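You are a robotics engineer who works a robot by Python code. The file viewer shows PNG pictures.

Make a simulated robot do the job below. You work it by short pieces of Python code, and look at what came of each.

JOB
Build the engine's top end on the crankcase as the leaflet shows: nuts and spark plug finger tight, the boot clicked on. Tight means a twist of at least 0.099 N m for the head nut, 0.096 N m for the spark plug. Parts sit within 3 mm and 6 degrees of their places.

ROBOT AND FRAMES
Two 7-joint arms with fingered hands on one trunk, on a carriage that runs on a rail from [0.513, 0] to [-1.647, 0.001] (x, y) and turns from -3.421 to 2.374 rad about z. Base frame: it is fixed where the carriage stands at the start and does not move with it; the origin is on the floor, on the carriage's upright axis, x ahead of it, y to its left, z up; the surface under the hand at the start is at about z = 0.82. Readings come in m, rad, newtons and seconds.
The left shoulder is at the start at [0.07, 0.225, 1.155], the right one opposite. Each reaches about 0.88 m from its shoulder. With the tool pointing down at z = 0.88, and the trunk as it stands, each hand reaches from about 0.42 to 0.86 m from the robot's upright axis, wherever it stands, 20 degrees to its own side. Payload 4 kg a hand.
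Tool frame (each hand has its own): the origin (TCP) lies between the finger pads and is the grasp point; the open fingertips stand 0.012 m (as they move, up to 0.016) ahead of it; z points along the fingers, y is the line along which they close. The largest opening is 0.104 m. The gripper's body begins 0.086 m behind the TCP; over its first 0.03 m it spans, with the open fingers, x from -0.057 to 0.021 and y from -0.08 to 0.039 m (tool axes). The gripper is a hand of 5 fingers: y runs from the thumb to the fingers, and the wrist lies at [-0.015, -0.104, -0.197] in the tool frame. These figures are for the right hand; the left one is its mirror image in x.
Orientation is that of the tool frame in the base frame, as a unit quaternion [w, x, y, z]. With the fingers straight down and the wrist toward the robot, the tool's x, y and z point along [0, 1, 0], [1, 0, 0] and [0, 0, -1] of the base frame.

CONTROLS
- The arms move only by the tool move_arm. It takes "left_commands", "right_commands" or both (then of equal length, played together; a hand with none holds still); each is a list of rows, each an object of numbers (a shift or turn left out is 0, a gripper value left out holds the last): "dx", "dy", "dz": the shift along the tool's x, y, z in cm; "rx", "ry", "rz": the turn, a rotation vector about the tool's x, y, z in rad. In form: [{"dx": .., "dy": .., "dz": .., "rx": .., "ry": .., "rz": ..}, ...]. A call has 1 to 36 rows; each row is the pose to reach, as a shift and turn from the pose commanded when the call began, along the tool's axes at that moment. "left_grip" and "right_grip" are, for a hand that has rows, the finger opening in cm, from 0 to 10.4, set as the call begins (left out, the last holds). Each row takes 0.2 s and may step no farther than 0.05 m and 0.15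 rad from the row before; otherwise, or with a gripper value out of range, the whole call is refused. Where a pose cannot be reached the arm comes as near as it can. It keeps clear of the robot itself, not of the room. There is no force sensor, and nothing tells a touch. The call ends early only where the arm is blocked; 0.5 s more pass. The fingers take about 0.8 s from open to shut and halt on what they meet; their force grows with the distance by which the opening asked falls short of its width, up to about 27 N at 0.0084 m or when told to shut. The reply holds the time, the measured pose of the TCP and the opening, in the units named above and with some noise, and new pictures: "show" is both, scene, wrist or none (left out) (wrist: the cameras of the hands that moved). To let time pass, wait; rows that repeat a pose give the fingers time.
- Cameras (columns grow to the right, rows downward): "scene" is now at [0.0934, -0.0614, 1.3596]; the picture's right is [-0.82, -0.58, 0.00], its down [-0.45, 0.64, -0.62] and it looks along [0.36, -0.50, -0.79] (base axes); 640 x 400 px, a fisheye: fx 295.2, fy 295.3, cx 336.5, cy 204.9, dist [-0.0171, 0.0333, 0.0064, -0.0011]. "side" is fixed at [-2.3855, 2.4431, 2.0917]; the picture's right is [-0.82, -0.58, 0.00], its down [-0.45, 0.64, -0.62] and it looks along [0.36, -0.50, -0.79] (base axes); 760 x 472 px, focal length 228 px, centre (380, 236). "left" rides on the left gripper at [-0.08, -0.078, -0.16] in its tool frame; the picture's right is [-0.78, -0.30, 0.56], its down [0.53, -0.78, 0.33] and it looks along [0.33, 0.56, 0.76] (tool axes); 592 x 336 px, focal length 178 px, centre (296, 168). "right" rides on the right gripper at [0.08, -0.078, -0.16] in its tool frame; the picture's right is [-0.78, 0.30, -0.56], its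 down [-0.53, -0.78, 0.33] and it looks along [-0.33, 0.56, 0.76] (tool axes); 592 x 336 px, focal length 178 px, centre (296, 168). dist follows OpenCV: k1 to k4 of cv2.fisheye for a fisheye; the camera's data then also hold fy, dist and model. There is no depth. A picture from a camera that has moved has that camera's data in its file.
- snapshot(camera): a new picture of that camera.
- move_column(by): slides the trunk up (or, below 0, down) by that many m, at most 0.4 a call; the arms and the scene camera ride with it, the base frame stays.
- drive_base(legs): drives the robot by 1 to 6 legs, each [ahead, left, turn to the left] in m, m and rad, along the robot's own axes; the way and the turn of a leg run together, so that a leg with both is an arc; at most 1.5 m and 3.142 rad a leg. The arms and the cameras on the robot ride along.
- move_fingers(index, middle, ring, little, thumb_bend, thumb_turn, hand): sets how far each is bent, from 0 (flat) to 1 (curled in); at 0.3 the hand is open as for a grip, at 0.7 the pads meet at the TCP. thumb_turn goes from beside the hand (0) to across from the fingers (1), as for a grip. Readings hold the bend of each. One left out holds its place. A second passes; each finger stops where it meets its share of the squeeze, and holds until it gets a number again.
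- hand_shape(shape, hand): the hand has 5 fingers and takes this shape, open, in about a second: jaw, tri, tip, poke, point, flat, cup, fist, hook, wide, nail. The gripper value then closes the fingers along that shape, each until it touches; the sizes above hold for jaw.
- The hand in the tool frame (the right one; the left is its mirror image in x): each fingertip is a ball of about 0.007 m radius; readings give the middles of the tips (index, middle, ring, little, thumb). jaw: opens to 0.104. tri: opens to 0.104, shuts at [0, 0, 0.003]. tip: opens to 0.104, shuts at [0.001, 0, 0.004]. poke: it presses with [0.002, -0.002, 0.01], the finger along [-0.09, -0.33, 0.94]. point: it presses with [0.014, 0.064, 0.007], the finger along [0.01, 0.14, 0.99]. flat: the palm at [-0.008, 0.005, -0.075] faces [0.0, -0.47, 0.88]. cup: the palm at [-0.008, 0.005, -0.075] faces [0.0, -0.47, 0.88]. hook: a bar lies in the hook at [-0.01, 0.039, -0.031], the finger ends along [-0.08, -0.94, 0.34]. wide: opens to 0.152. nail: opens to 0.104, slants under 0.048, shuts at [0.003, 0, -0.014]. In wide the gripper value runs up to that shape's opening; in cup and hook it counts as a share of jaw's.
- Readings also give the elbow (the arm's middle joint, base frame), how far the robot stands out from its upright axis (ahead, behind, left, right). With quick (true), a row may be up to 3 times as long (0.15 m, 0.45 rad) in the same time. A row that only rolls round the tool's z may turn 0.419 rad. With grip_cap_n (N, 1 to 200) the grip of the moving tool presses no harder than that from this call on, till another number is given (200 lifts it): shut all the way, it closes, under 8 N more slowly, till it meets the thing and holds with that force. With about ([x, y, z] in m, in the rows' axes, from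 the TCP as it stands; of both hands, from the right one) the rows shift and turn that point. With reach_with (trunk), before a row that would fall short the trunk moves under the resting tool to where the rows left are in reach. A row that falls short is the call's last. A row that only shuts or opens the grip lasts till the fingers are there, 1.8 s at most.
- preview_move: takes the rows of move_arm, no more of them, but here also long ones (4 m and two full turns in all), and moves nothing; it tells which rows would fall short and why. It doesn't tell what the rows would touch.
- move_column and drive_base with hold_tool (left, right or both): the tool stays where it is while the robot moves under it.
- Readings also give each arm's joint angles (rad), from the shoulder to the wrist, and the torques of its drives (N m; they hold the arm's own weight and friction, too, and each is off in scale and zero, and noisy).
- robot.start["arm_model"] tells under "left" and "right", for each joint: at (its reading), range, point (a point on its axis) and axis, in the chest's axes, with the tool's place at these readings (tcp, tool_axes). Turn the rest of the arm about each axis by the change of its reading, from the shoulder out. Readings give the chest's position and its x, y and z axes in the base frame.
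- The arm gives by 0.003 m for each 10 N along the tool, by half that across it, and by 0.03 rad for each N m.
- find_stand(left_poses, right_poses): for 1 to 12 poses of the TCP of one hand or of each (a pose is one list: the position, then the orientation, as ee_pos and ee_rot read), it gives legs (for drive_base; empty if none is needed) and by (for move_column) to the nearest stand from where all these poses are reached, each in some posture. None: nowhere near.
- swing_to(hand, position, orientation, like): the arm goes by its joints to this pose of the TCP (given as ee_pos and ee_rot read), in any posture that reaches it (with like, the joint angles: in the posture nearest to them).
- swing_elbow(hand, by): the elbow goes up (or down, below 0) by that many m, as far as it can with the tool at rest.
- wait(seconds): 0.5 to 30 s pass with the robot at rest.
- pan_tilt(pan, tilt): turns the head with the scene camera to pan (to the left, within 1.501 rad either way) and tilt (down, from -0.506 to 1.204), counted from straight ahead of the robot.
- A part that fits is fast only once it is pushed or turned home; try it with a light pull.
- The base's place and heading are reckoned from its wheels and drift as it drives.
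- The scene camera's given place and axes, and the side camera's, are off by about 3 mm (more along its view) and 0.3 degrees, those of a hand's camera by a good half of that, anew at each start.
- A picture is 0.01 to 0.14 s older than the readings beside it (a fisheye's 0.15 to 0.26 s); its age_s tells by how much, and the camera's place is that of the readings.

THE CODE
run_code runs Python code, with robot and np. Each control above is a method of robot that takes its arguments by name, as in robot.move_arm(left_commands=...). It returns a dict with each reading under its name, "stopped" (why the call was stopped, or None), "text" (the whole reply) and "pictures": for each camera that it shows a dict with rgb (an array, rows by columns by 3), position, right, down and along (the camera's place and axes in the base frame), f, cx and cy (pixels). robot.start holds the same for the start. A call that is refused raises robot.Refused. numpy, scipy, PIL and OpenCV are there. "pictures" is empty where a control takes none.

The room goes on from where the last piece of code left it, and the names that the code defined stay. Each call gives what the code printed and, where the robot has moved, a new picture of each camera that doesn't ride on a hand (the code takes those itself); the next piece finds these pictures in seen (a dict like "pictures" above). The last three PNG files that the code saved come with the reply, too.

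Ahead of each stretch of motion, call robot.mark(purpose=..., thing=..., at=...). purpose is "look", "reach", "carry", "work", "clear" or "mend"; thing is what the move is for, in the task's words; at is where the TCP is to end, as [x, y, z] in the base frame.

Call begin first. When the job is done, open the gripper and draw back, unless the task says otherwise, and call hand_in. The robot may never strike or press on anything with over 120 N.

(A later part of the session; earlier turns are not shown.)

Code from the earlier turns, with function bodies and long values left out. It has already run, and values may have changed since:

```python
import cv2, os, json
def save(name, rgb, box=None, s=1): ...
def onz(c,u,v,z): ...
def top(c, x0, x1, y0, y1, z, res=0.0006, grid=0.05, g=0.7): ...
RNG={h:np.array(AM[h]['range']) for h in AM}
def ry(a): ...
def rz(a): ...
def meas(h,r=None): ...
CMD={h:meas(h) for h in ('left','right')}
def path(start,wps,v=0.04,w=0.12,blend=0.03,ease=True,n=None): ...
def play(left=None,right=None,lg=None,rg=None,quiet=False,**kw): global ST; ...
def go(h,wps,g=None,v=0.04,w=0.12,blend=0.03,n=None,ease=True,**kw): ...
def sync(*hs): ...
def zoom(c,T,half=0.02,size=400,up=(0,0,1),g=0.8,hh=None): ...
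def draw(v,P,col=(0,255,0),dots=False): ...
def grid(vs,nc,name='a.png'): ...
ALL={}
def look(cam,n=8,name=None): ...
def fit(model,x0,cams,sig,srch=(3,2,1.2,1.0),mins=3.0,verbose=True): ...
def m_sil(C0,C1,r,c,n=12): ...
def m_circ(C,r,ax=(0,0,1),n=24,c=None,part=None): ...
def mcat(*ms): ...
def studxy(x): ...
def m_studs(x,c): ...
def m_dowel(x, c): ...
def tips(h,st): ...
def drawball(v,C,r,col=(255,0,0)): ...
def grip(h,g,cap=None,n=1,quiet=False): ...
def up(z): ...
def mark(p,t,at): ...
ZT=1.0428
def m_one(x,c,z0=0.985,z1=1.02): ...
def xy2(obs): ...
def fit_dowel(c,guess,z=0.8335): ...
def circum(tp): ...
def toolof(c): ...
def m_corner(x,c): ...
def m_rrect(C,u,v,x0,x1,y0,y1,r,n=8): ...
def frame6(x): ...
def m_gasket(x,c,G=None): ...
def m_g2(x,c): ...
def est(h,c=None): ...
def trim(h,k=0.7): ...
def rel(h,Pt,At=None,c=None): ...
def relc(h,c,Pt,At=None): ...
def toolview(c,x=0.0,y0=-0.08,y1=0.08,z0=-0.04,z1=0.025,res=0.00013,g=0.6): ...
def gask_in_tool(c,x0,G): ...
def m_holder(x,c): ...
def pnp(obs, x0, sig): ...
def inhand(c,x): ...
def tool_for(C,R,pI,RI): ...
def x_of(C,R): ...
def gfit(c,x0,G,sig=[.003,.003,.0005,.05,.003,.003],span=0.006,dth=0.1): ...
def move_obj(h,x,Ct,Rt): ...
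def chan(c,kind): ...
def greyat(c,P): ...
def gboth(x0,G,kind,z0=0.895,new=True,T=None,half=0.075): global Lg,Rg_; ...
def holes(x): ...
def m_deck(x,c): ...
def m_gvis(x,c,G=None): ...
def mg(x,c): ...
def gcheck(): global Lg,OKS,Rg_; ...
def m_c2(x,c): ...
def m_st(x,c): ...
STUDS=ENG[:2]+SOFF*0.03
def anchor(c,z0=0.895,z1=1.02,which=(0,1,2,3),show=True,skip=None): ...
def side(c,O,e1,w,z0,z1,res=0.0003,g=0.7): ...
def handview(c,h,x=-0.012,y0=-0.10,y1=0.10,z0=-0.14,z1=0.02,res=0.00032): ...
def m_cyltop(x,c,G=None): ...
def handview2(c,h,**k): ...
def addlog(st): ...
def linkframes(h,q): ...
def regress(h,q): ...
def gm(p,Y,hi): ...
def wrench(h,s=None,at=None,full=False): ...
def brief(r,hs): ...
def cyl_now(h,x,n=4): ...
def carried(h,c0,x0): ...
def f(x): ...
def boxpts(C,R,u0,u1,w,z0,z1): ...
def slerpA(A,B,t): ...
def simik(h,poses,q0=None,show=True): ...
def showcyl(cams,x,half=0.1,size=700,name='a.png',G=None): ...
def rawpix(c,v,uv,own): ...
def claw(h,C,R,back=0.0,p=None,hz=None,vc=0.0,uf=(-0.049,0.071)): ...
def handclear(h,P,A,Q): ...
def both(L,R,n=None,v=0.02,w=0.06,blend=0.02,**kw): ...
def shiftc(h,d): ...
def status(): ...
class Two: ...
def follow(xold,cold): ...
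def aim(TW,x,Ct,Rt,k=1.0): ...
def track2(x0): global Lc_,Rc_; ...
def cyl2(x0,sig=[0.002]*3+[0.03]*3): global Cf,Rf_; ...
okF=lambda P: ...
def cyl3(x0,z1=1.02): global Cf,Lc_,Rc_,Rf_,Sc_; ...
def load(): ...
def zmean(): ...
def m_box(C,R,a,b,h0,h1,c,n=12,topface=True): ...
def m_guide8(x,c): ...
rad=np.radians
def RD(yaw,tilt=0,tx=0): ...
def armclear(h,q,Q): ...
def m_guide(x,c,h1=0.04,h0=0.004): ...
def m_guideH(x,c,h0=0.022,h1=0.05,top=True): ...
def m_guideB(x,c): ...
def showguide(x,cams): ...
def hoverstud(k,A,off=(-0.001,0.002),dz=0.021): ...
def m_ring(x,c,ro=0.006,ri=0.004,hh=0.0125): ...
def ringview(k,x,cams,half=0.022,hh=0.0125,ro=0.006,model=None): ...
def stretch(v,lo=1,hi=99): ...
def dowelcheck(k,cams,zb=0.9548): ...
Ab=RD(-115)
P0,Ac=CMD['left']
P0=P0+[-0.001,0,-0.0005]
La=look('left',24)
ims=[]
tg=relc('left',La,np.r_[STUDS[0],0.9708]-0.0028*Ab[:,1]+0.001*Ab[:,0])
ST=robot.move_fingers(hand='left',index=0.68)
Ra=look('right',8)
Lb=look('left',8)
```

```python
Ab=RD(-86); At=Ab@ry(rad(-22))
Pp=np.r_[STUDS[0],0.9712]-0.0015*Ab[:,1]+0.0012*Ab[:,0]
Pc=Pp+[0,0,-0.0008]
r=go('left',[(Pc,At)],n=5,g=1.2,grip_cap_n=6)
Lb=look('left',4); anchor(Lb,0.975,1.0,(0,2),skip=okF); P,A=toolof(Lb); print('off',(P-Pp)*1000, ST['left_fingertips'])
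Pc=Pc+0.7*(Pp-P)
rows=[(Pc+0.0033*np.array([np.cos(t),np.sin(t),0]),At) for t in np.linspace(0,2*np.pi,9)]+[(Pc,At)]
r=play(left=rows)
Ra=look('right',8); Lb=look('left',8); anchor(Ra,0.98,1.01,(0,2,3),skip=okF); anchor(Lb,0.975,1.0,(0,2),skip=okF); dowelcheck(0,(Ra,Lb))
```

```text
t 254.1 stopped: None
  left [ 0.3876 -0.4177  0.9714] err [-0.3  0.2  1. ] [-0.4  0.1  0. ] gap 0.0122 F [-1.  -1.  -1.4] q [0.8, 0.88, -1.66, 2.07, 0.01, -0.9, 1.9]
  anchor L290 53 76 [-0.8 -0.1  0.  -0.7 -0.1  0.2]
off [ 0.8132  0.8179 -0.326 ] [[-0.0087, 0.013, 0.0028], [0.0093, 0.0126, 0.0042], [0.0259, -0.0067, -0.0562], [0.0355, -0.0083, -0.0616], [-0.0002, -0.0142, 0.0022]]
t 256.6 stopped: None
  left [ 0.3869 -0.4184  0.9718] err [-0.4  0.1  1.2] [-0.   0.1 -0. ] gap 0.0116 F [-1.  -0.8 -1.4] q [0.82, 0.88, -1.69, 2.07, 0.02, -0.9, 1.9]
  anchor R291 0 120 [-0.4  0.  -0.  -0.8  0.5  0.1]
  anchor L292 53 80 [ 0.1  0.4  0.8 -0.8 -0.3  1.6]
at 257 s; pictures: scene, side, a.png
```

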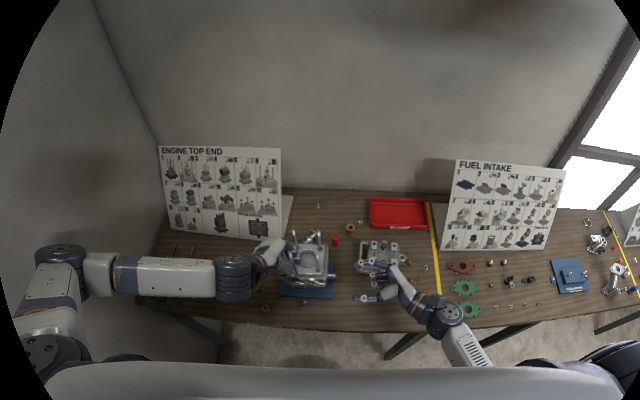

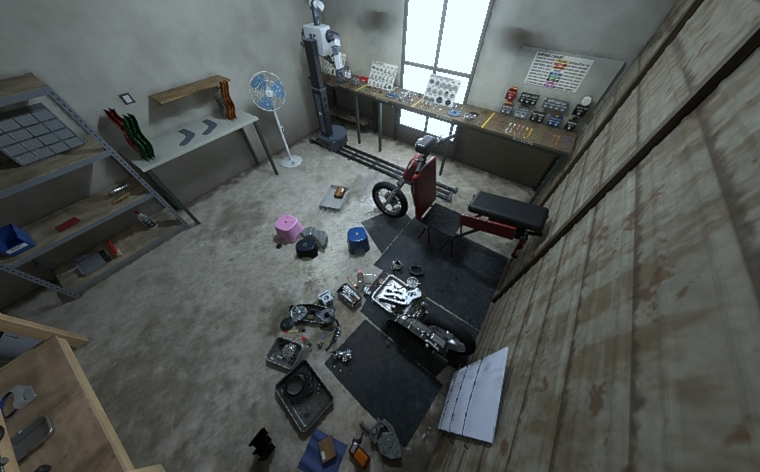

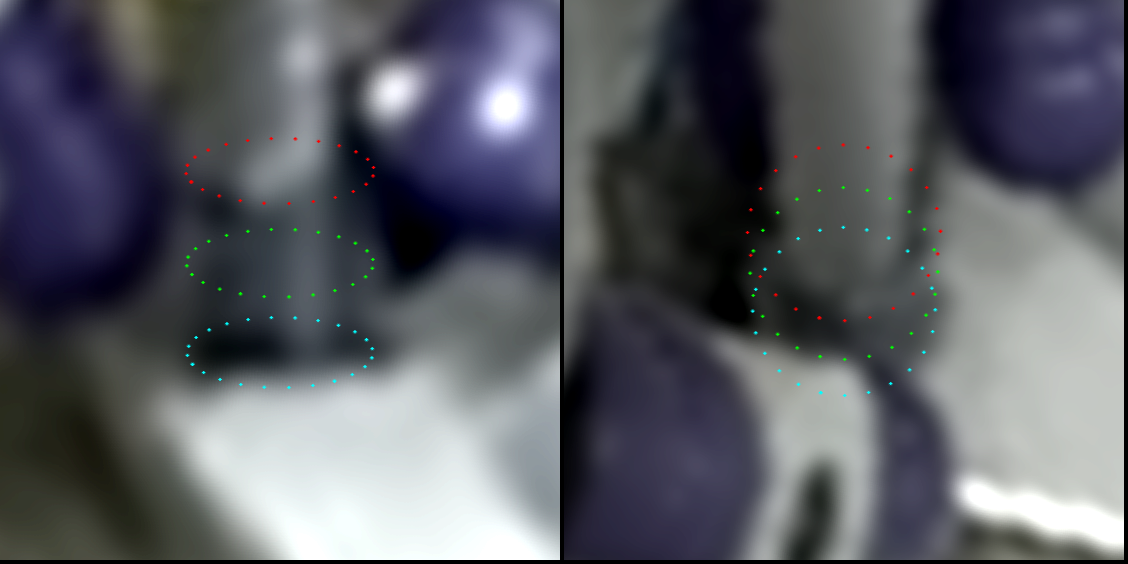

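```python
P0,Ac=CMD['left']; D4=np.array([0.816,-0.3285,0.8335]); A4=RD(-92)
mark('reach','dowel',D4)
wl=[(P0+[0.002,0,0.03],Ac),(P0+[0.05,0.005,0.055],Ac),(np.array([0.70,-0.36,0.99]),slerpA(Ac,A4,0.7)),(np.array([0.80,-0.335,0.92]),A4)]
pl=path(CMD['left'],wl,v=0.045,blend=0.02); o=simik('left',pl)
r=play(left=pl,lg=2.0)
ST=robot.hand_shape(shape='tip',hand='left'); print(ST['left_fingertips'])
L10=look('left')
d4=fit_dowel(L10,D4); print(d4)
v=zoom(L10,D4,0.04,600,g=0.55); draw(v,m_dowel(d4,L10)[0],dots=True)
grid([v],1,'a.png'); top(L10,0.78,0.87,-0.40,-0.29,0.828,res=0.0002,grid=0.01,g=0.55).save('b.png')
```

```text
[[ 0.8563  0.909  -1.6842  2.1227  0.0675 -0.9232  1.8827  0.7596 -0.2202  1.2772]
 [ 0.9051  1.026  -1.6826  2.1986  0.127  -0.8825  1.8433  0.7834 -0.2017  1.305 ]
 [ 0.9267  1.1499 -1.6983  2.2234  0.1494 -0.7996  1.7931  0.8041 -0.1744  1.3297]
 [ 0.9307  1.2548 -1.7222  2.2143  0.1469 -0.7129  1.7371  0.818  -0.1478  1.3493]
 [ 0.9339  1.3503 -1.7444  2.1908  0.1467 -0.6224  1.6772  0.8274 -0.1226  1.3676]
 [ 0.9356  1.4341 -1.7641  2.1536  0.1497 -0.5303  1.6143  0.8333 -0.0998  1.3839]
 [ 0.935   1.505  -1.7805  2.1033  0.1558 -0.4384  1.5495  0.8364 -0.0803  1.3978]
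 [ 0.9306  1.5622 -1.7927  2.0409  0.1639 -0.348   1.4853  0.8376 -0.0644  1.4091]
 [ 0.9143  1.5868 -1.8109  1.9567  0.0984 -0.2637  1.4992  0.8378 -0.0572  1.4138]
 [ 0.892   1.5678 -1.8515  1.8446 -0.1803 -0.1976  1.7369  0.8376 -0.0613  1.409 ]
 [ 0.8231  1.5356 -1.8457  1.7207 -0.6522 -0.1604  2.1792  0.8371 -0.0682  1.4009]
 [ 0.7574  1.5155 -1.8095  1.654  -0.9309 -0.1574  2.4452  0.8365 -0.0718  1.395 ]] [ 0.7574  1.5155 -1.8095  1.654  -0.9309 -0.1574  2.4452  0.8365 -0.0718  1.395 ]
t 259.5 stopped: None
  left [ 0.8008 -0.3362  0.9209] err [ 0.8 -1.2  0.9] [ 0.2  0.2 -0.3] gap 0.0191 F [-0.   0.1  0.7] q [0.61, 1.51, -1.65, 1.64, -0.92, -0.14, 2.43]
[[-0.0014, 0.0582, 0.0017], [0.0099, -0.0033, -0.0441], [0.0259, -0.0067, -0.0562], [0.0355, -0.0083, -0.0616], [0.0001, -0.0589, 0.0025]]
  fit [('L293', 45, 0.13)]
[ 0.8136 -0.3282  0.8335  0.006   0.0039  0.0126]
at 261 s; pictures: scene, side, a.png, b.png
```

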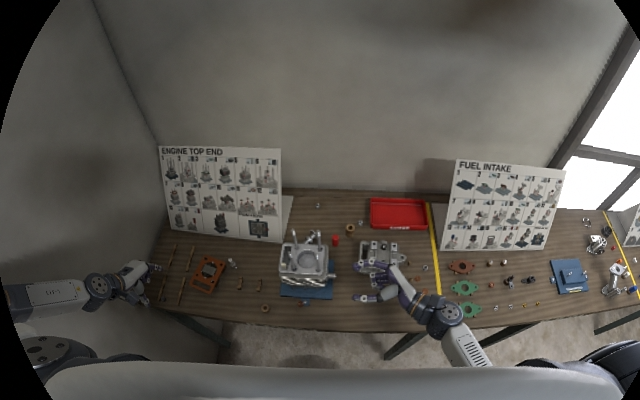

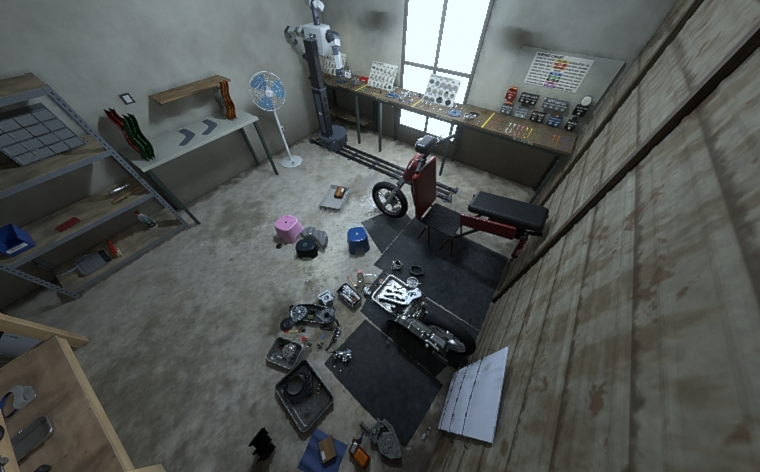

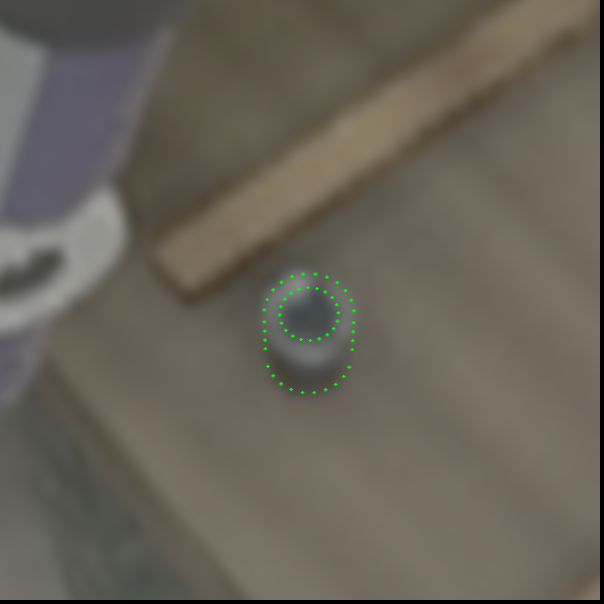

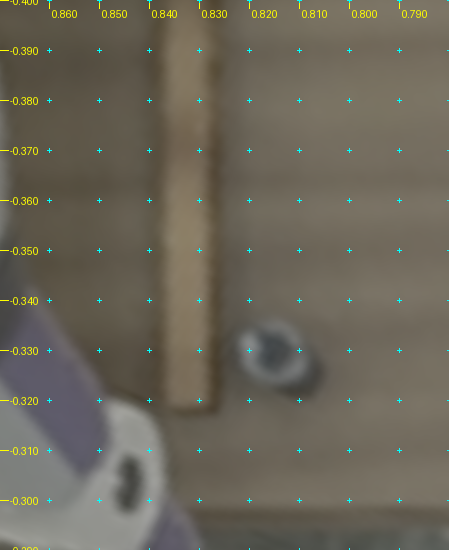

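```python
Pd=np.r_[d4[:2],0.8338]
tg=relc('left',L10,Pd+[0,0,0.02],A4)
pl=path(CMD['left'],[tg],n=5); o=simik('left',pl+[(Pd,A4)])
r=play(left=pl,lg=2.4)
L11=look('left'); d4=fit_dowel(L11,d4); P,A=toolof(L11); print(d4,'dowel in tool',A.T@(d4[:3]-P)*1000, ST['left_fingertips'], ST['left_elbow'])
v=zoom(L11,P,0.04,600,g=0.55); draw(v,m_dowel(d4,L11)[0],dots=True)
for t in np.array(ST['left_fingertips'])[[0,4]]: drawball(v,P+A@t,0.007)
grid([v],1,'a.png')
```

```text
[[ 0.5753  1.4976 -1.6363  1.6242 -1.0195 -0.1588  2.5253  0.8349 -0.073   1.3884]
 [ 0.528   1.459  -1.6153  1.5686 -1.177  -0.1759  2.6822  0.8331 -0.0782  1.3763]
 [ 0.4913  1.4192 -1.6028  1.51   -1.3101 -0.1941  2.8151  0.8307 -0.0829  1.3636]
 [ 0.466   1.378  -1.6012  1.4481 -1.4259 -0.2142  2.9326  0.8277 -0.0876  1.3507]
 [ 0.4577  1.3568 -1.605   1.4157 -1.4782 -0.2253  2.9869  0.8259 -0.09    1.3441]
 [ 0.4517  1.2952 -1.6197  1.3343 -1.5828 -0.2402  3.0987  0.82   -0.0982  1.3257]] [ 0.4517  1.2952 -1.6197  1.3343 -1.5828 -0.2402  3.0987  0.82   -0.0982  1.3257]
t 262.1 stopped: None
  left [ 0.8145 -0.3282  0.8557] err [-0.2 -1.5  0.8] [-0.1  0.  -0.4] gap 0.0247 F [ 0.5 -1.3 -1.9] q [0.51, 1.36, -1.66, 1.42, -1.5, -0.23, 3.01]
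  fit [('L294', 35, 0.38)]
[ 0.8138 -0.3283  0.8335  0.0058  0.004   0.0125] dowel in tool [-2.1128  1.2198 24.0136] [[-0.0002, 0.0179, 0.004], [0.0092, -0.004, -0.0481], [0.0259, -0.0067, -0.0562], [0.0355, -0.0083, -0.0616], [-0.0005, -0.02, 0.0025]] [0.8273, -0.0931, 1.3424]
at 262 s; pictures: scene, side, a.png
```

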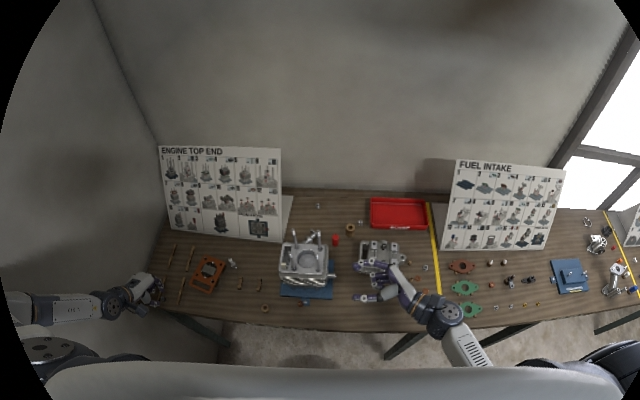

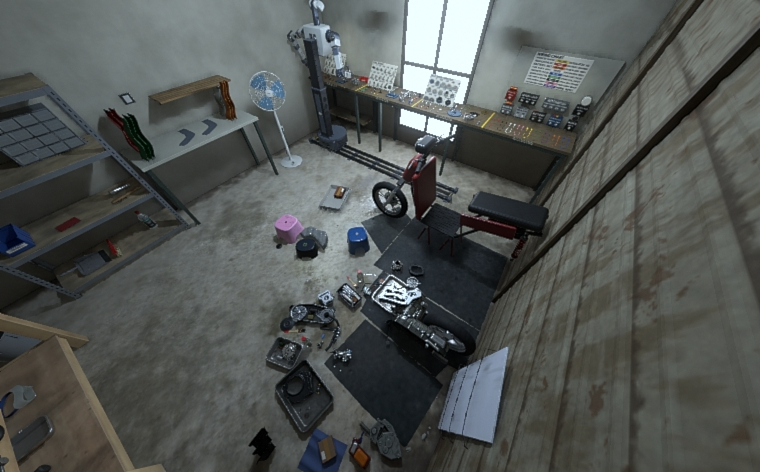

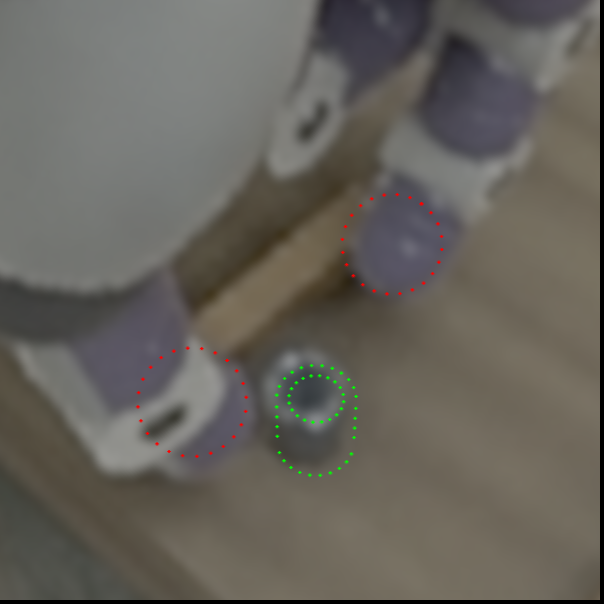

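```python
g0=onz(v,303,385,0.8335); print(g0)
d4=fit_dowel(L11,g0); P,A=toolof(L11); print(d4,'dowel in tool',A.T@(d4[:3]-P)*1000)
A4=RD(-103); Pd=np.r_[d4[:2],0.8338]+0.0005*A4[:,1]+0.0005*A4[:,0]
tg=relc('left',L11,Pd,A4); pl=path(CMD['left'],[tg],n=4); o=simik('left',pl)
r=play(left=pl)
L12=look('left'); da=fit_dowel(L12,d4); P,A=toolof(L12); print(da,'dowel in tool',A.T@(da[:3]-P)*1000, ST['left_fingertips'])
v=zoom(L12,P,0.03,600,g=0.55); draw(v,m_dowel(da,L12)[0],dots=True)
for t in np.array(ST['left_fingertips'])[[0,4]]: drawball(v,P+A@t,0.007)
grid([v],1,'a.png')
```

```text
[ 0.8167 -0.3287  0.8335]
  fit [('L294', 48, 0.15)]
[ 0.8161 -0.3287  0.8335  0.006   0.0039  0.0126] dowel in tool [ 0.2167  1.4759 24.0171]
[[ 0.5159  1.3451 -1.6755  1.3933 -1.5993 -0.2334  3.0979  0.8258 -0.0943  1.3415]
 [ 0.5579  1.3174 -1.7354  1.3379 -1.8511 -0.2548  3.3157  0.8233 -0.1016  1.3353]
 [ 0.6144  1.2858 -1.8194  1.2798 -2.0343 -0.2955  3.4747  0.8203 -0.1111  1.3294]
 [ 0.64    1.2686 -1.8604  1.2497 -2.1039 -0.3198  3.534   0.8185 -0.1161  1.3263]] [ 0.64    1.2686 -1.8604  1.2497 -2.1039 -0.3198  3.534   0.8185 -0.1161  1.3263]
t 262.8 stopped: None
  left [ 0.8133 -0.3268  0.8513] err [-2.   2.2 20.1] [-0.4 -0.6  9.5] gap 0.0225 F [ 0.1 -1.3 -1.7] q [0.31, 1.34, -1.42, 1.4, -1.54, -0.18, 2.99]
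  fit [('L295', 50, 0.13)]
[ 0.814  -0.3271  0.8335  0.0059  0.0039  0.0125] dowel in tool [ 0.9734 -0.23   18.2317] [[-0.0002, 0.0203, 0.0037], [0.0095, -0.0036, -0.047], [0.0259, -0.0067, -0.0562], [0.0355, -0.0083, -0.0613], [-0.0005, -0.02, 0.0025]]
at 263 s; pictures: scene, side, a.png
```

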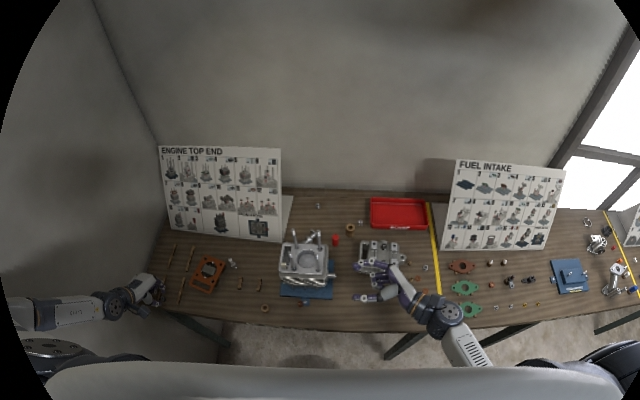

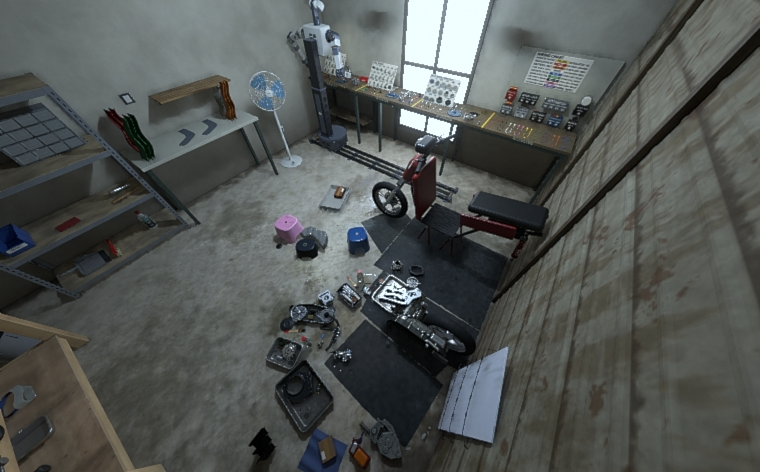

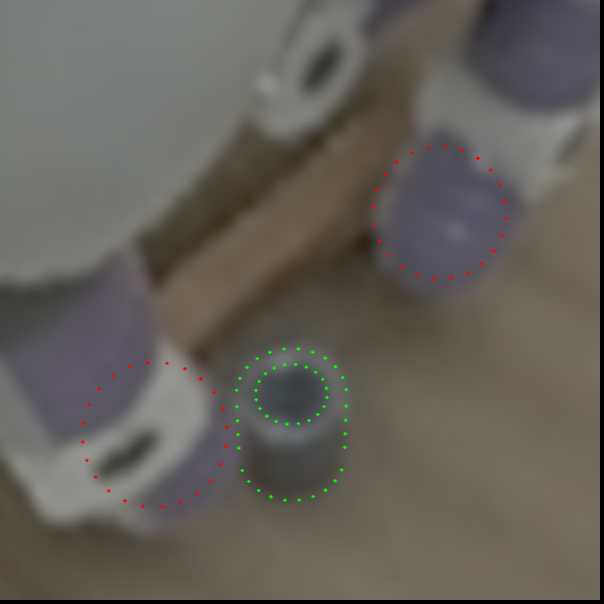

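```python
print([l for l in ST['text'].split('\n') if 'short' in l or 'allow' in l or 'reach' in l or 'limit' in l]); print(RNG['left'].T)
sync('left'); print(CMD['left'][0])
for yaw,tilt,tx in ((-92,0,0),(-84,0,0),(-76,0,0),(-90,-8,0),(-90,8,0),(-90,0,8),(-90,0,-8),(-85,0,8),(-85,0,-8)):
    A_=RD(yaw,tilt,tx); o=simik('left',path(CMD['left'],[(Pd,A_)],n=4),show=False); print(yaw,tilt,tx,o[-1].round(2),o[:,6].round(2))
```

```text
['left hand out of reach, approached as far as the arm can: row 2 (row 2: joint 7 at its end (1 is at the shoulder); short by 0.009 m and 0.07 rad)', "left joints allow a turn about the tool's z of: [0.0, 0.0]"]
[[-1.1519 -0.4014 -2.5656  0.0349 -2.8623 -2.0071 -3.002 ]
 [ 2.9671  2.5656  2.5656  2.5133  2.8623  2.0071  3.002 ]]
[ 0.8133 -0.3268  0.8513]
-92 0 0 [ 0.33  1.29 -1.44  1.33 -1.67 -0.2   3.14  0.82 -0.09  1.32] [3.01 3.06 3.11 3.14]
-84 0 0 [ 0.33  1.3  -1.46  1.38 -1.08 -0.24  2.67  0.82 -0.09  1.32] [2.92 2.8  2.7  2.67]
-76 0 0 [ 0.4   1.3  -1.55  1.42 -0.72 -0.33  2.45  0.82 -0.09  1.32] [2.83 2.61 2.49 2.45]
-90 -8 0 [ 0.41  1.29 -1.56  1.43 -0.83 -0.32  2.28  0.82 -0.09  1.32] [2.81 2.52 2.34 2.28]
-90 8 0 [ 0.51  1.27 -1.7   1.23 -2.15 -0.31  3.8   0.82 -0.1   1.32] [3.18 3.49 3.71 3.8 ]
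-90 0 8 [ 0.61  1.29 -1.73  1.34 -1.03 -0.06  2.61  0.82 -0.11  1.33] [2.96 2.83 2.65 2.61]
-90 0 -8 [ 0.25  1.28 -1.43  1.31 -1.6  -0.4   3.09  0.82 -0.08  1.31] [3.01 3.05 3.08 3.09]
-85 0 8 [ 0.73  1.28 -1.89  1.37 -0.61 -0.14  2.31  0.82 -0.12  1.34] [2.88 2.57 2.37 2.31]
-85 0 -8 [ 0.23  1.28 -1.41  1.34 -1.41 -0.41  2.97  0.82 -0.08  1.31] [2.97 2.96 2.96 2.97]
at 263 s; pictures: none, as the robot has not moved
```

```python
A4=RD(-88,-7); Pd=np.r_[da[:2],0.8338]+0.0003*A4[:,1]-0.0004*np.array([1,0,0])
tg=relc('left',L12,Pd,A4); r=go('left',[tg],n=4)
L13=look('left'); db=fit_dowel(L13,da); P,A=toolof(L13); print(db,'dowel centre in tool',A.T@(db[:3]-[0,0,0.004]-P)*1000, ST['left_fingertips'])
v=zoom(L13,P,0.03,600,g=0.55); draw(v,m_dowel(db,L13)[0],dots=True)
for t in np.array(ST['left_fingertips'])[[0,4]]: drawball(v,P+A@t,0.007)
grid([v],1,'a.png')
```

```text
t 263.9 stopped: None
  left [ 0.8153 -0.3271  0.8349] err [ 1.2 -0.1  1.5] [ 0.   0.1 -0.1] gap 0.0224 F [0.1 0.5 0.8] q [0.39, 1.3, -1.54, 1.43, -0.82, -0.33, 2.3]
  fit [('L296', 48, 0.13)]
[ 0.8135 -0.3277  0.8335  0.0061  0.0039  0.0126] dowel centre in tool [-1.2662  1.0571  4.9683] [[-0.0002, 0.0203, 0.0037], [0.0095, -0.0036, -0.047], [0.0259, -0.0067, -0.0562], [0.0355, -0.0083, -0.0613], [-0.0005, -0.02, 0.0025]]
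at 264 s; pictures: scene, side, a.png
```

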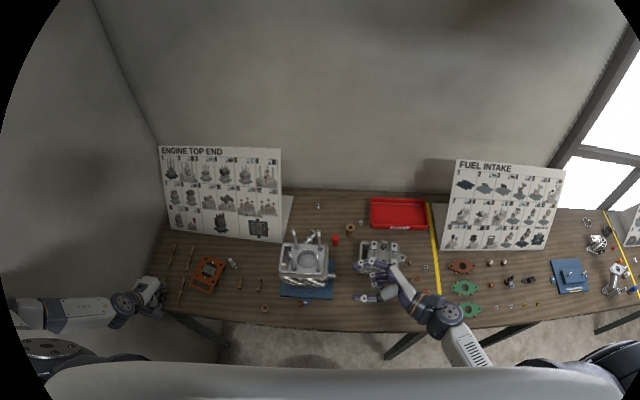

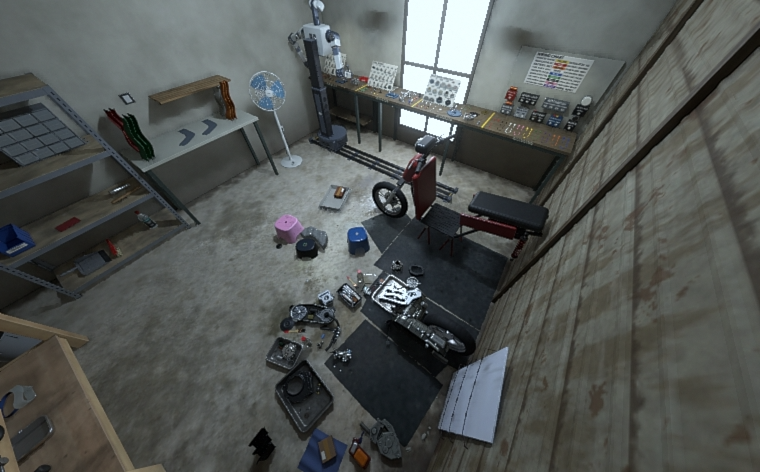

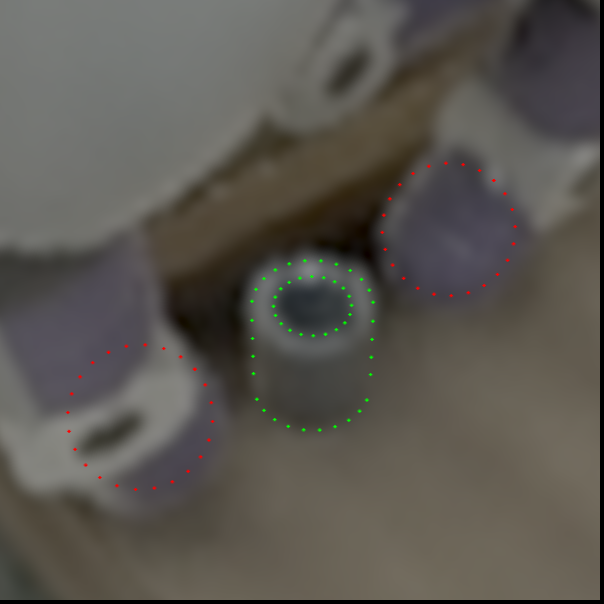

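```python
P0,Ac=CMD['left']; P0=P0+[-0.0005,0,-0.0012]
r=play(left=[(P0,Ac)],quiet=True); r=grip('left',0,5)
AD=rz(rad(-14))@Ac
Pt=np.r_[STUDS[3],ZT+0.021]-AD@[-0.0005,0.0,0]
wl=[(P0+[0,0,0.04],Ac),(np.array([0.72,-0.37,0.98]),Ac),(np.array([0.47,-0.46,1.085]),AD),(Pt+[0.02,0,0.016],AD),(Pt,AD)]
pl=path(CMD['left'],wl,v=0.04,blend=0.02); o=simik('left',pl)
assert np.abs(o[:,6]).max()<2.95
mark('carry','dowel',Pt-[0,0,0.03])
r=play(left=pl)
L7=look('left',12); R7=look('right',12)
for c in (L7,R7): anchor(c,0.98,1.02,(0,1,2,3),skip=okF)
P,A=toolof(L7); xr=fit(m_ring,np.r_[P+A@[-0.0005,0.0,0.0],0,0,0],[L7,R7],[.002,.002,.001,.001,.06,.06],srch=(2,1.2,1),mins=2); print(xr[:3]-np.r_[STUDS[3],ZT],np.degrees(xr[3:]),A.T@(xr[:3]-P))
ringview(3,xr,(L7,R7))
```

```text
t 265.8 stopped: None
  left [ 0.8142 -0.3277  0.834 ] err [ 0.6 -0.7  1.8] [ 0.   0.1 -0.1] gap 0.0039 F [ 0.1 -0.5 -1.1] q [0.38, 1.3, -1.54, 1.43, -0.82, -0.33, 2.3]
   tips [[-0.0019, 0.0048, 0.0032], [0.0094, -0.0033, -0.0505], [0.0243, -0.0065, -0.0599], [0.0364, -0.0087, -0.0662], [0.0003, -0.0062, 0.0022]]
[[ 0.4205  1.3462 -1.5624  1.5034 -0.7338 -0.3393  2.2176  0.8257 -0.0881  1.3391]
 [ 0.5954  1.4675 -1.6356  1.7703 -0.3046 -0.4184  1.7911  0.8345 -0.0784  1.3798]
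 [ 0.7172  1.5173 -1.6135  1.9924  0.0375 -0.5719  1.4607  0.8366 -0.0731  1.3966]
 [ 0.7935  1.4538 -1.5702  2.1328  0.1997 -0.7528  1.2932  0.8342 -0.0912  1.3842]
 [ 0.8727  1.323  -1.5328  2.217   0.3097 -0.9426  1.1946  0.8249 -0.1283  1.3605]
 [ 0.9586  1.1466 -1.5     2.2475  0.4048 -1.1247  1.1361  0.8038 -0.1802  1.3363]
 [ 1.032   0.9335 -1.4783  2.2189  0.4701 -1.2846  1.1214  0.7658 -0.2397  1.3155]
 [ 1.044   0.6777 -1.4883  2.1229  0.4439 -1.4304  1.1865  0.704  -0.2944  1.2879]
 [ 1.0259  0.509  -1.5146  2.0123  0.3983 -1.4743  1.2274  0.6555 -0.3184  1.268 ]] [ 1.0259  0.509  -1.5146  2.0123  0.3983 -1.4743  1.2274  0.6555 -0.3184  1.268 ]
t 269.7 stopped: None
  left [ 0.326  -0.479   1.0646] err [-1.3  0.6  0.7] [-0.2 -0.3 -0.2] gap 0.0002 F [-0.3  0.1 -0.1] q [1.0, 0.51, -1.48, 2.02, 0.39, -1.49, 1.2]
  anchor L297 4 133 [-1.4 -0.7  0.   1.1 -0.1 -0.5]
  anchor R298 0 158 [-1.7  1.1 -0.   0.3  0.4 -1.3]
  fit [('L297', 41, 0.34), ('R298', 20, 0.43)]
[0.0009 0.002  0.0211] [-0.     -0.6927  0.405 ] [-0.0011 -0.0002  0.0008]
at 270 s; pictures: scene, side, a.png
```

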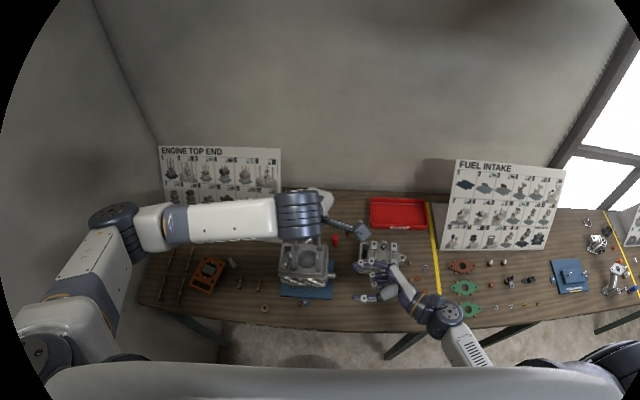

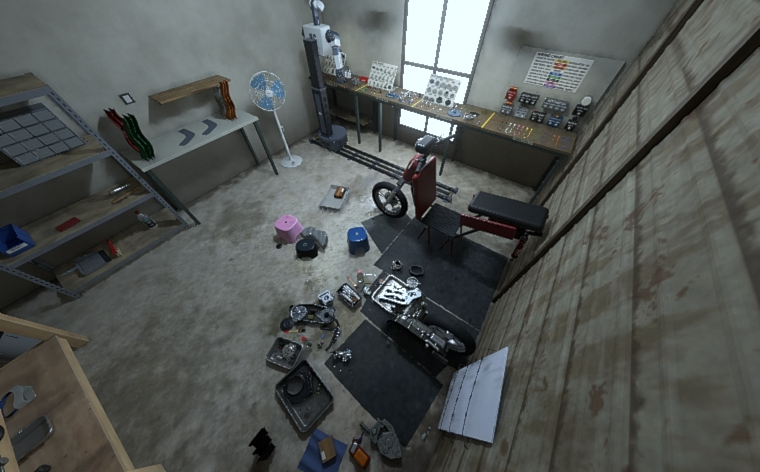

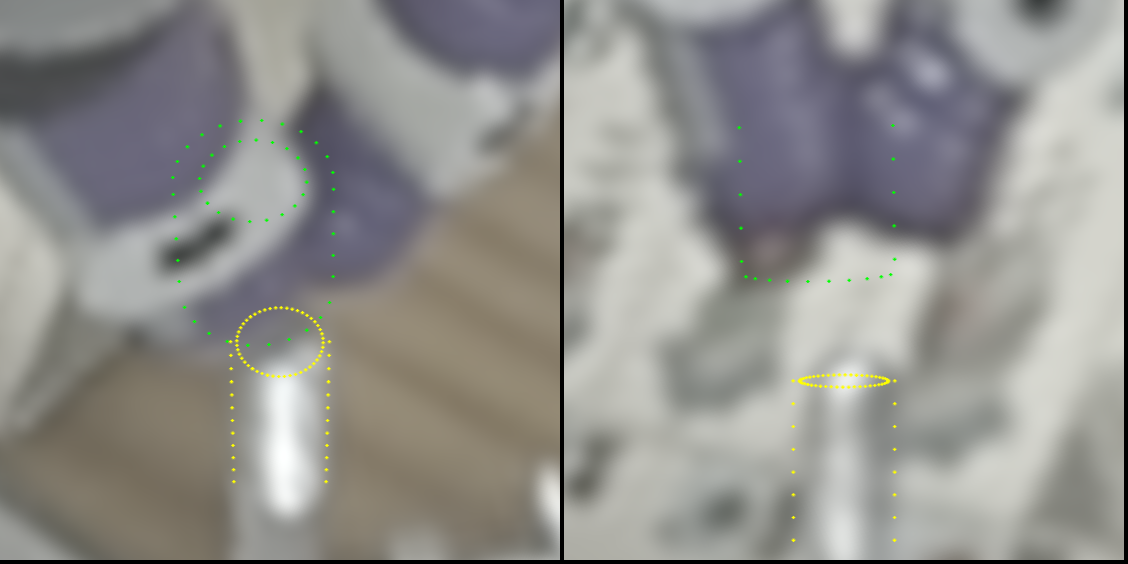

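```python
S7=look('scene',16)
top(S7,0.55,0.93,-0.60,-0.25,0.826,res=0.0004,g=0.55).save('a.png')
grid([zoom(R7,[0.80,-0.35,0.83],0.12,700,g=0.6)],1,'b.png')
```

```text
at 270 s; pictures: a.png, b.png
```

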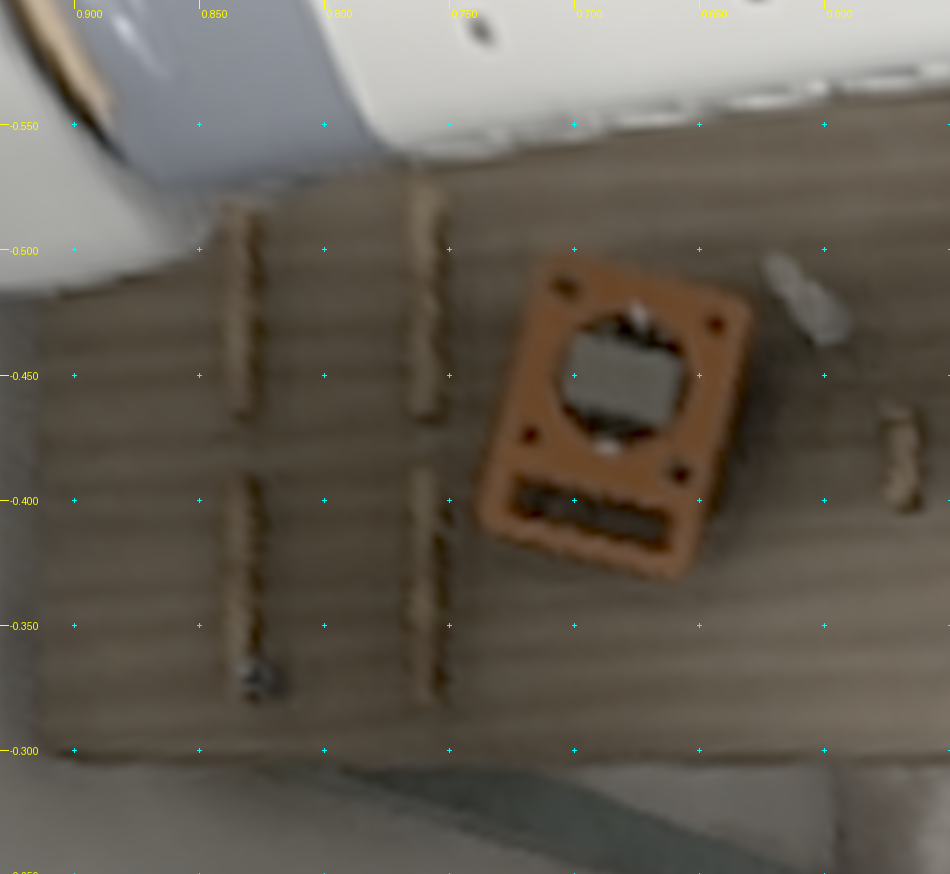

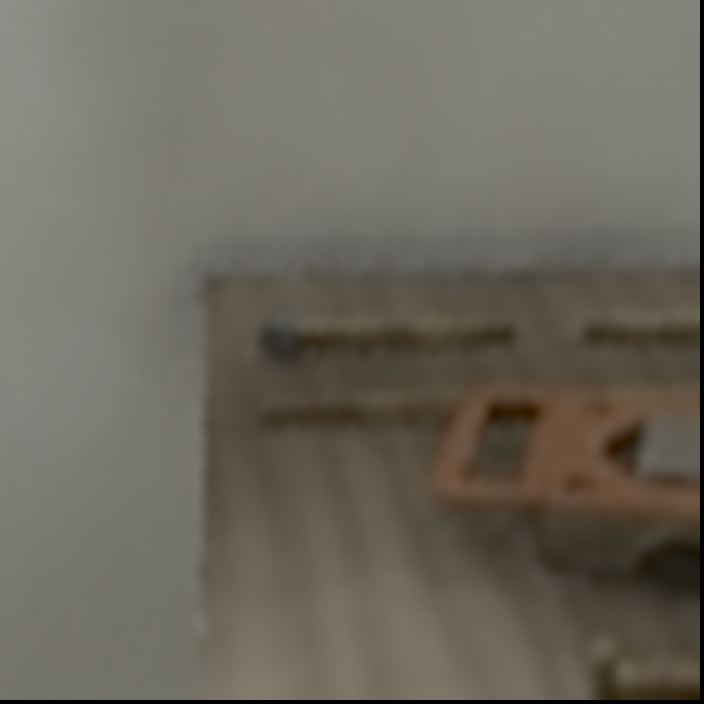

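```python
Ab=RD(-86); At=Ab@ry(rad(-22))
Pp=np.r_[STUDS[0],0.968]+0.0022*Ab[:,0]
mark('work','dowel',Pp)
P0,Ac=CMD['left']
wl=[(np.r_[Pp[:2],1.068],slerpA(Ac,At,0.8)),(np.r_[Pp[:2],1.03],At),(Pp+[0,0,0.004],At)]
pl=path(CMD['left'],wl,v=0.025,blend=0.008); o=simik('left',pl,show=False); print(o[-1])
r=play(left=pl,lg=2.4)
La=look('left',8); Ra=look('right',8); anchor(Ra,0.98,1.01,(0,2,3),skip=okF); anchor(La,0.975,1.0,(0,2),skip=okF); P,A=toolof(La); print((P-Pp)*1000,ST['left_fingertips'])
vs=[zoom(La,np.r_[STUDS[0],0.967],0.03,560,g=0.6),zoom(Ra,np.r_[STUDS[0],0.967],0.03,560,g=0.6)]
for v in vs:
    for t in np.array(ST['left_fingertips'])[[0,4]]: drawball(v,P+A@t,0.007)
grid(vs,2,'a.png')
```

```text
[ 0.5654  0.8764 -1.3771  2.0682  0.0744 -0.9053  1.6773  0.751  -0.1796  1.2314]
t 271.9 stopped: None
  left [ 0.3898 -0.4179  0.9743] err [0.8 1.4 2.3] [ 0.2 -0.2 -0.2] gap 0.0246 F [-0.4 -0.4 -0.5] q [0.55, 0.88, -1.36, 2.08, 0.09, -0.91, 1.66]
  anchor R301 0 119 [-0.2  0.4 -0.  -1.2  0.7 -0.3]
  anchor L300 52 79 [-0.3  1.7 -0.7  1.9 -0.   1. ]
[1.1873 0.1143 6.8397] [[0.0003, 0.0184, 0.0031], [0.0075, -0.0036, -0.0474], [0.0249, -0.0067, -0.0547], [0.0354, -0.0079, -0.0622], [-0.0008, -0.0197, 0.0031]]
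at 272 s; pictures: scene, side, a.png
```

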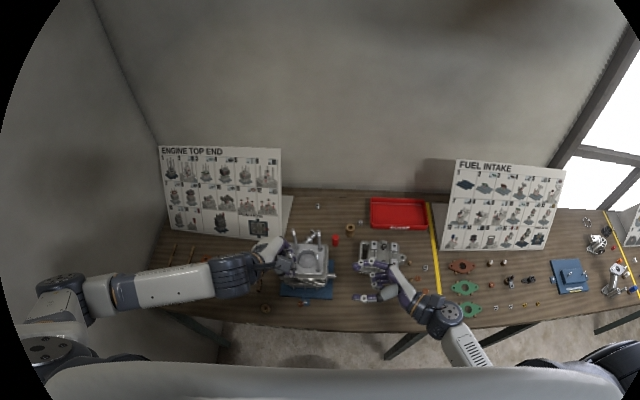

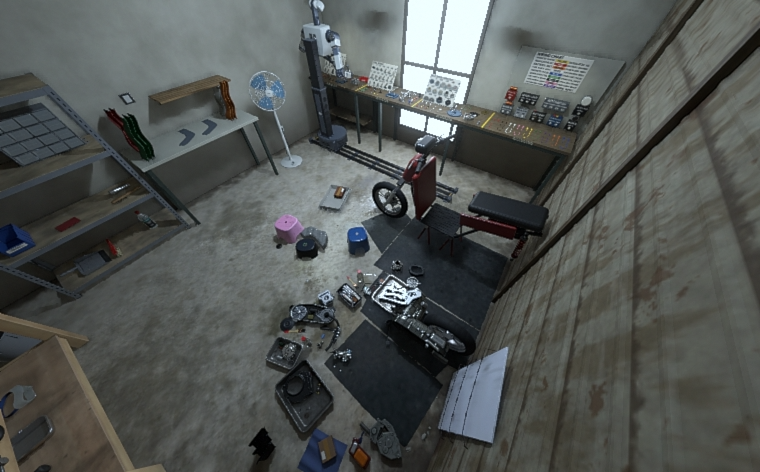

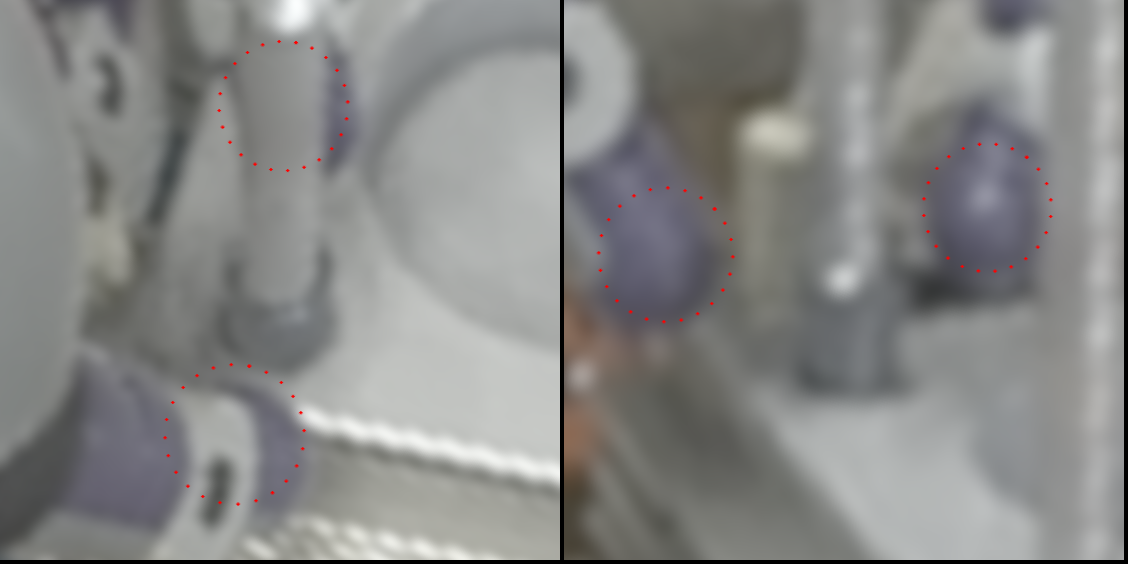

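```python
tg=relc('left',La,Pp+[0,0,0.0002]); r=go('left',[tg],n=2,quiet=True)
r=grip('left',0,8)
P0,Ac=CMD['left']
def dheight(k,c,zb=0.9548):
    v=zoom(c,np.r_[STUDS[k],zb+0.005],0.018,280,g=0.7); return v
Rb=look('right',6); vs=[stretch(zoom(Rb,np.r_[STUDS[0],0.962],0.02,450,g=0.7))]
for d in ([0,0,-0.003],[0,0.003,-0.003],[0,-0.003,-0.003],[0.003,0,-0.003],[-0.003,0,-0.003]):
    r=play(left=[(P0+d,Ac)],quiet=True); t=np.array(ST['left_fingertips']); print(d,meas('left')[0],wrench('left'),t[0],t[4])
    if t[0][1]-t[4][1]<0.0165: break
Rb=look('right',6); vs.append(stretch(zoom(Rb,np.r_[STUDS[0],0.962],0.02,450,g=0.7))); Lb=look('left',6); vs.append(zoom(Lb,np.r_[STUDS[0],0.962],0.02,450,g=0.6)); grid(vs,3,'a.png')
```

```text
t 274.2 stopped: None
  left [ 0.3863 -0.4186  0.9678] err [-1.5  0.9  2.4] [ 0.  -0.1 -0.2] gap 0.0014 F [ 1.6  1.7 -1.1] q [0.54, 0.87, -1.36, 2.06, 0.07, -0.9, 1.66]
   tips [[-0.0007, 0.0075, 0.0036], [0.0084, -0.0036, -0.0484], [0.025, -0.0067, -0.0555], [0.0375, -0.0077, -0.0624], [-0.0004, -0.0058, 0.0031]]
[0, 0, -0.003] [ 0.3809 -0.4162  0.967 ] [11.2116 -0.2063 -5.1688] [-0.0035  0.006   0.0035] [ 0.0011 -0.0017  0.0015]
at 275 s; pictures: scene, side, a.png
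```

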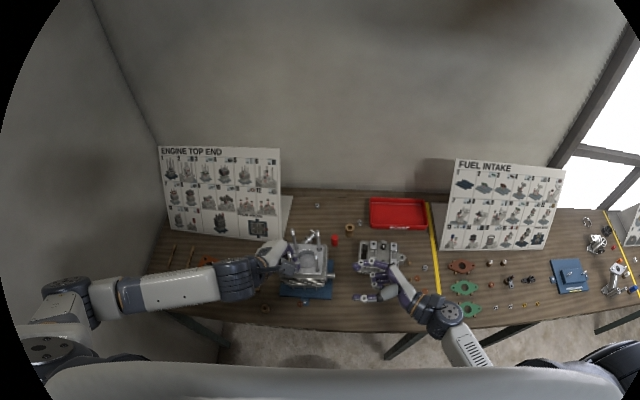

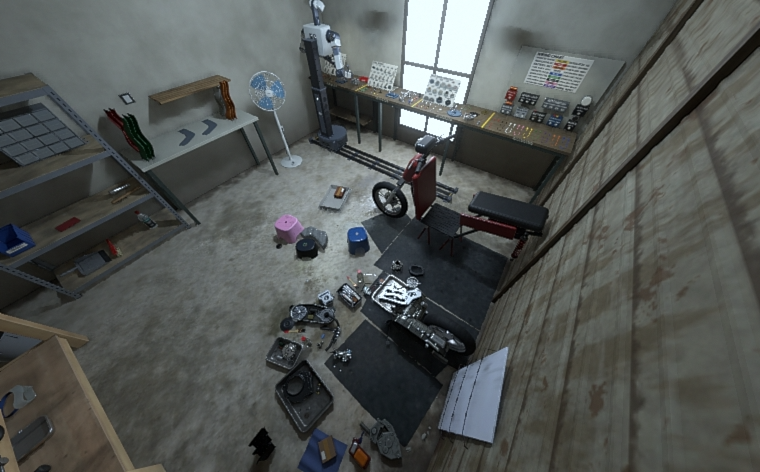

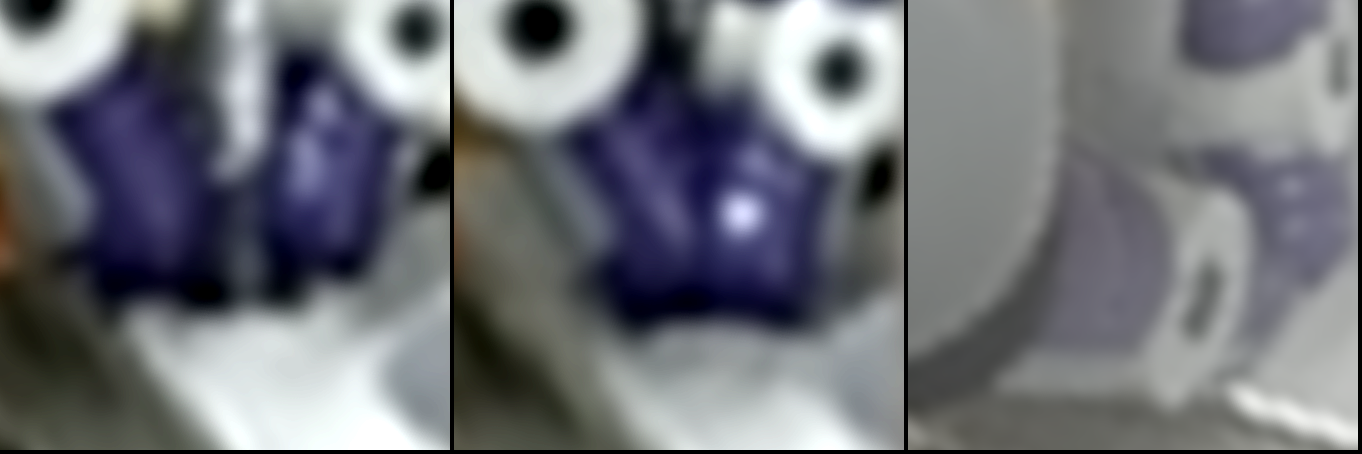

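```python
r=play(left=[(P0+[0,0,-0.001],Ac),(P0+[0,0,0.004],Ac),(P0+[0,0,0.012],Ac)],lg=2.4)
Ra=look('right',16); Lb=look('left',16); anchor(Ra,0.98,1.01,(0,2,3),skip=okF); anchor(Lb,0.975,1.0,(0,2),skip=okF); dowelcheck(0,(Ra,Lb))
```

```text
t 276.5 stopped: None
  left [ 0.3862 -0.4167  0.9777] err [-1.6  2.8  0.3] [ 0.1 -0.3 -0.2] gap 0.0257 F [0.9 1.  1.4] q [0.57, 0.88, -1.37, 2.08, 0.09, -0.92, 1.67]
  anchor R305 0 120 [ 0.  -0.1  0.  -1.1  0.6 -0.5]
  anchor L306 52 75 [-0.1 -0.3 -0.3 -0.6  1.1  1.7]
at 276 s; pictures: scene, side, a.png
```

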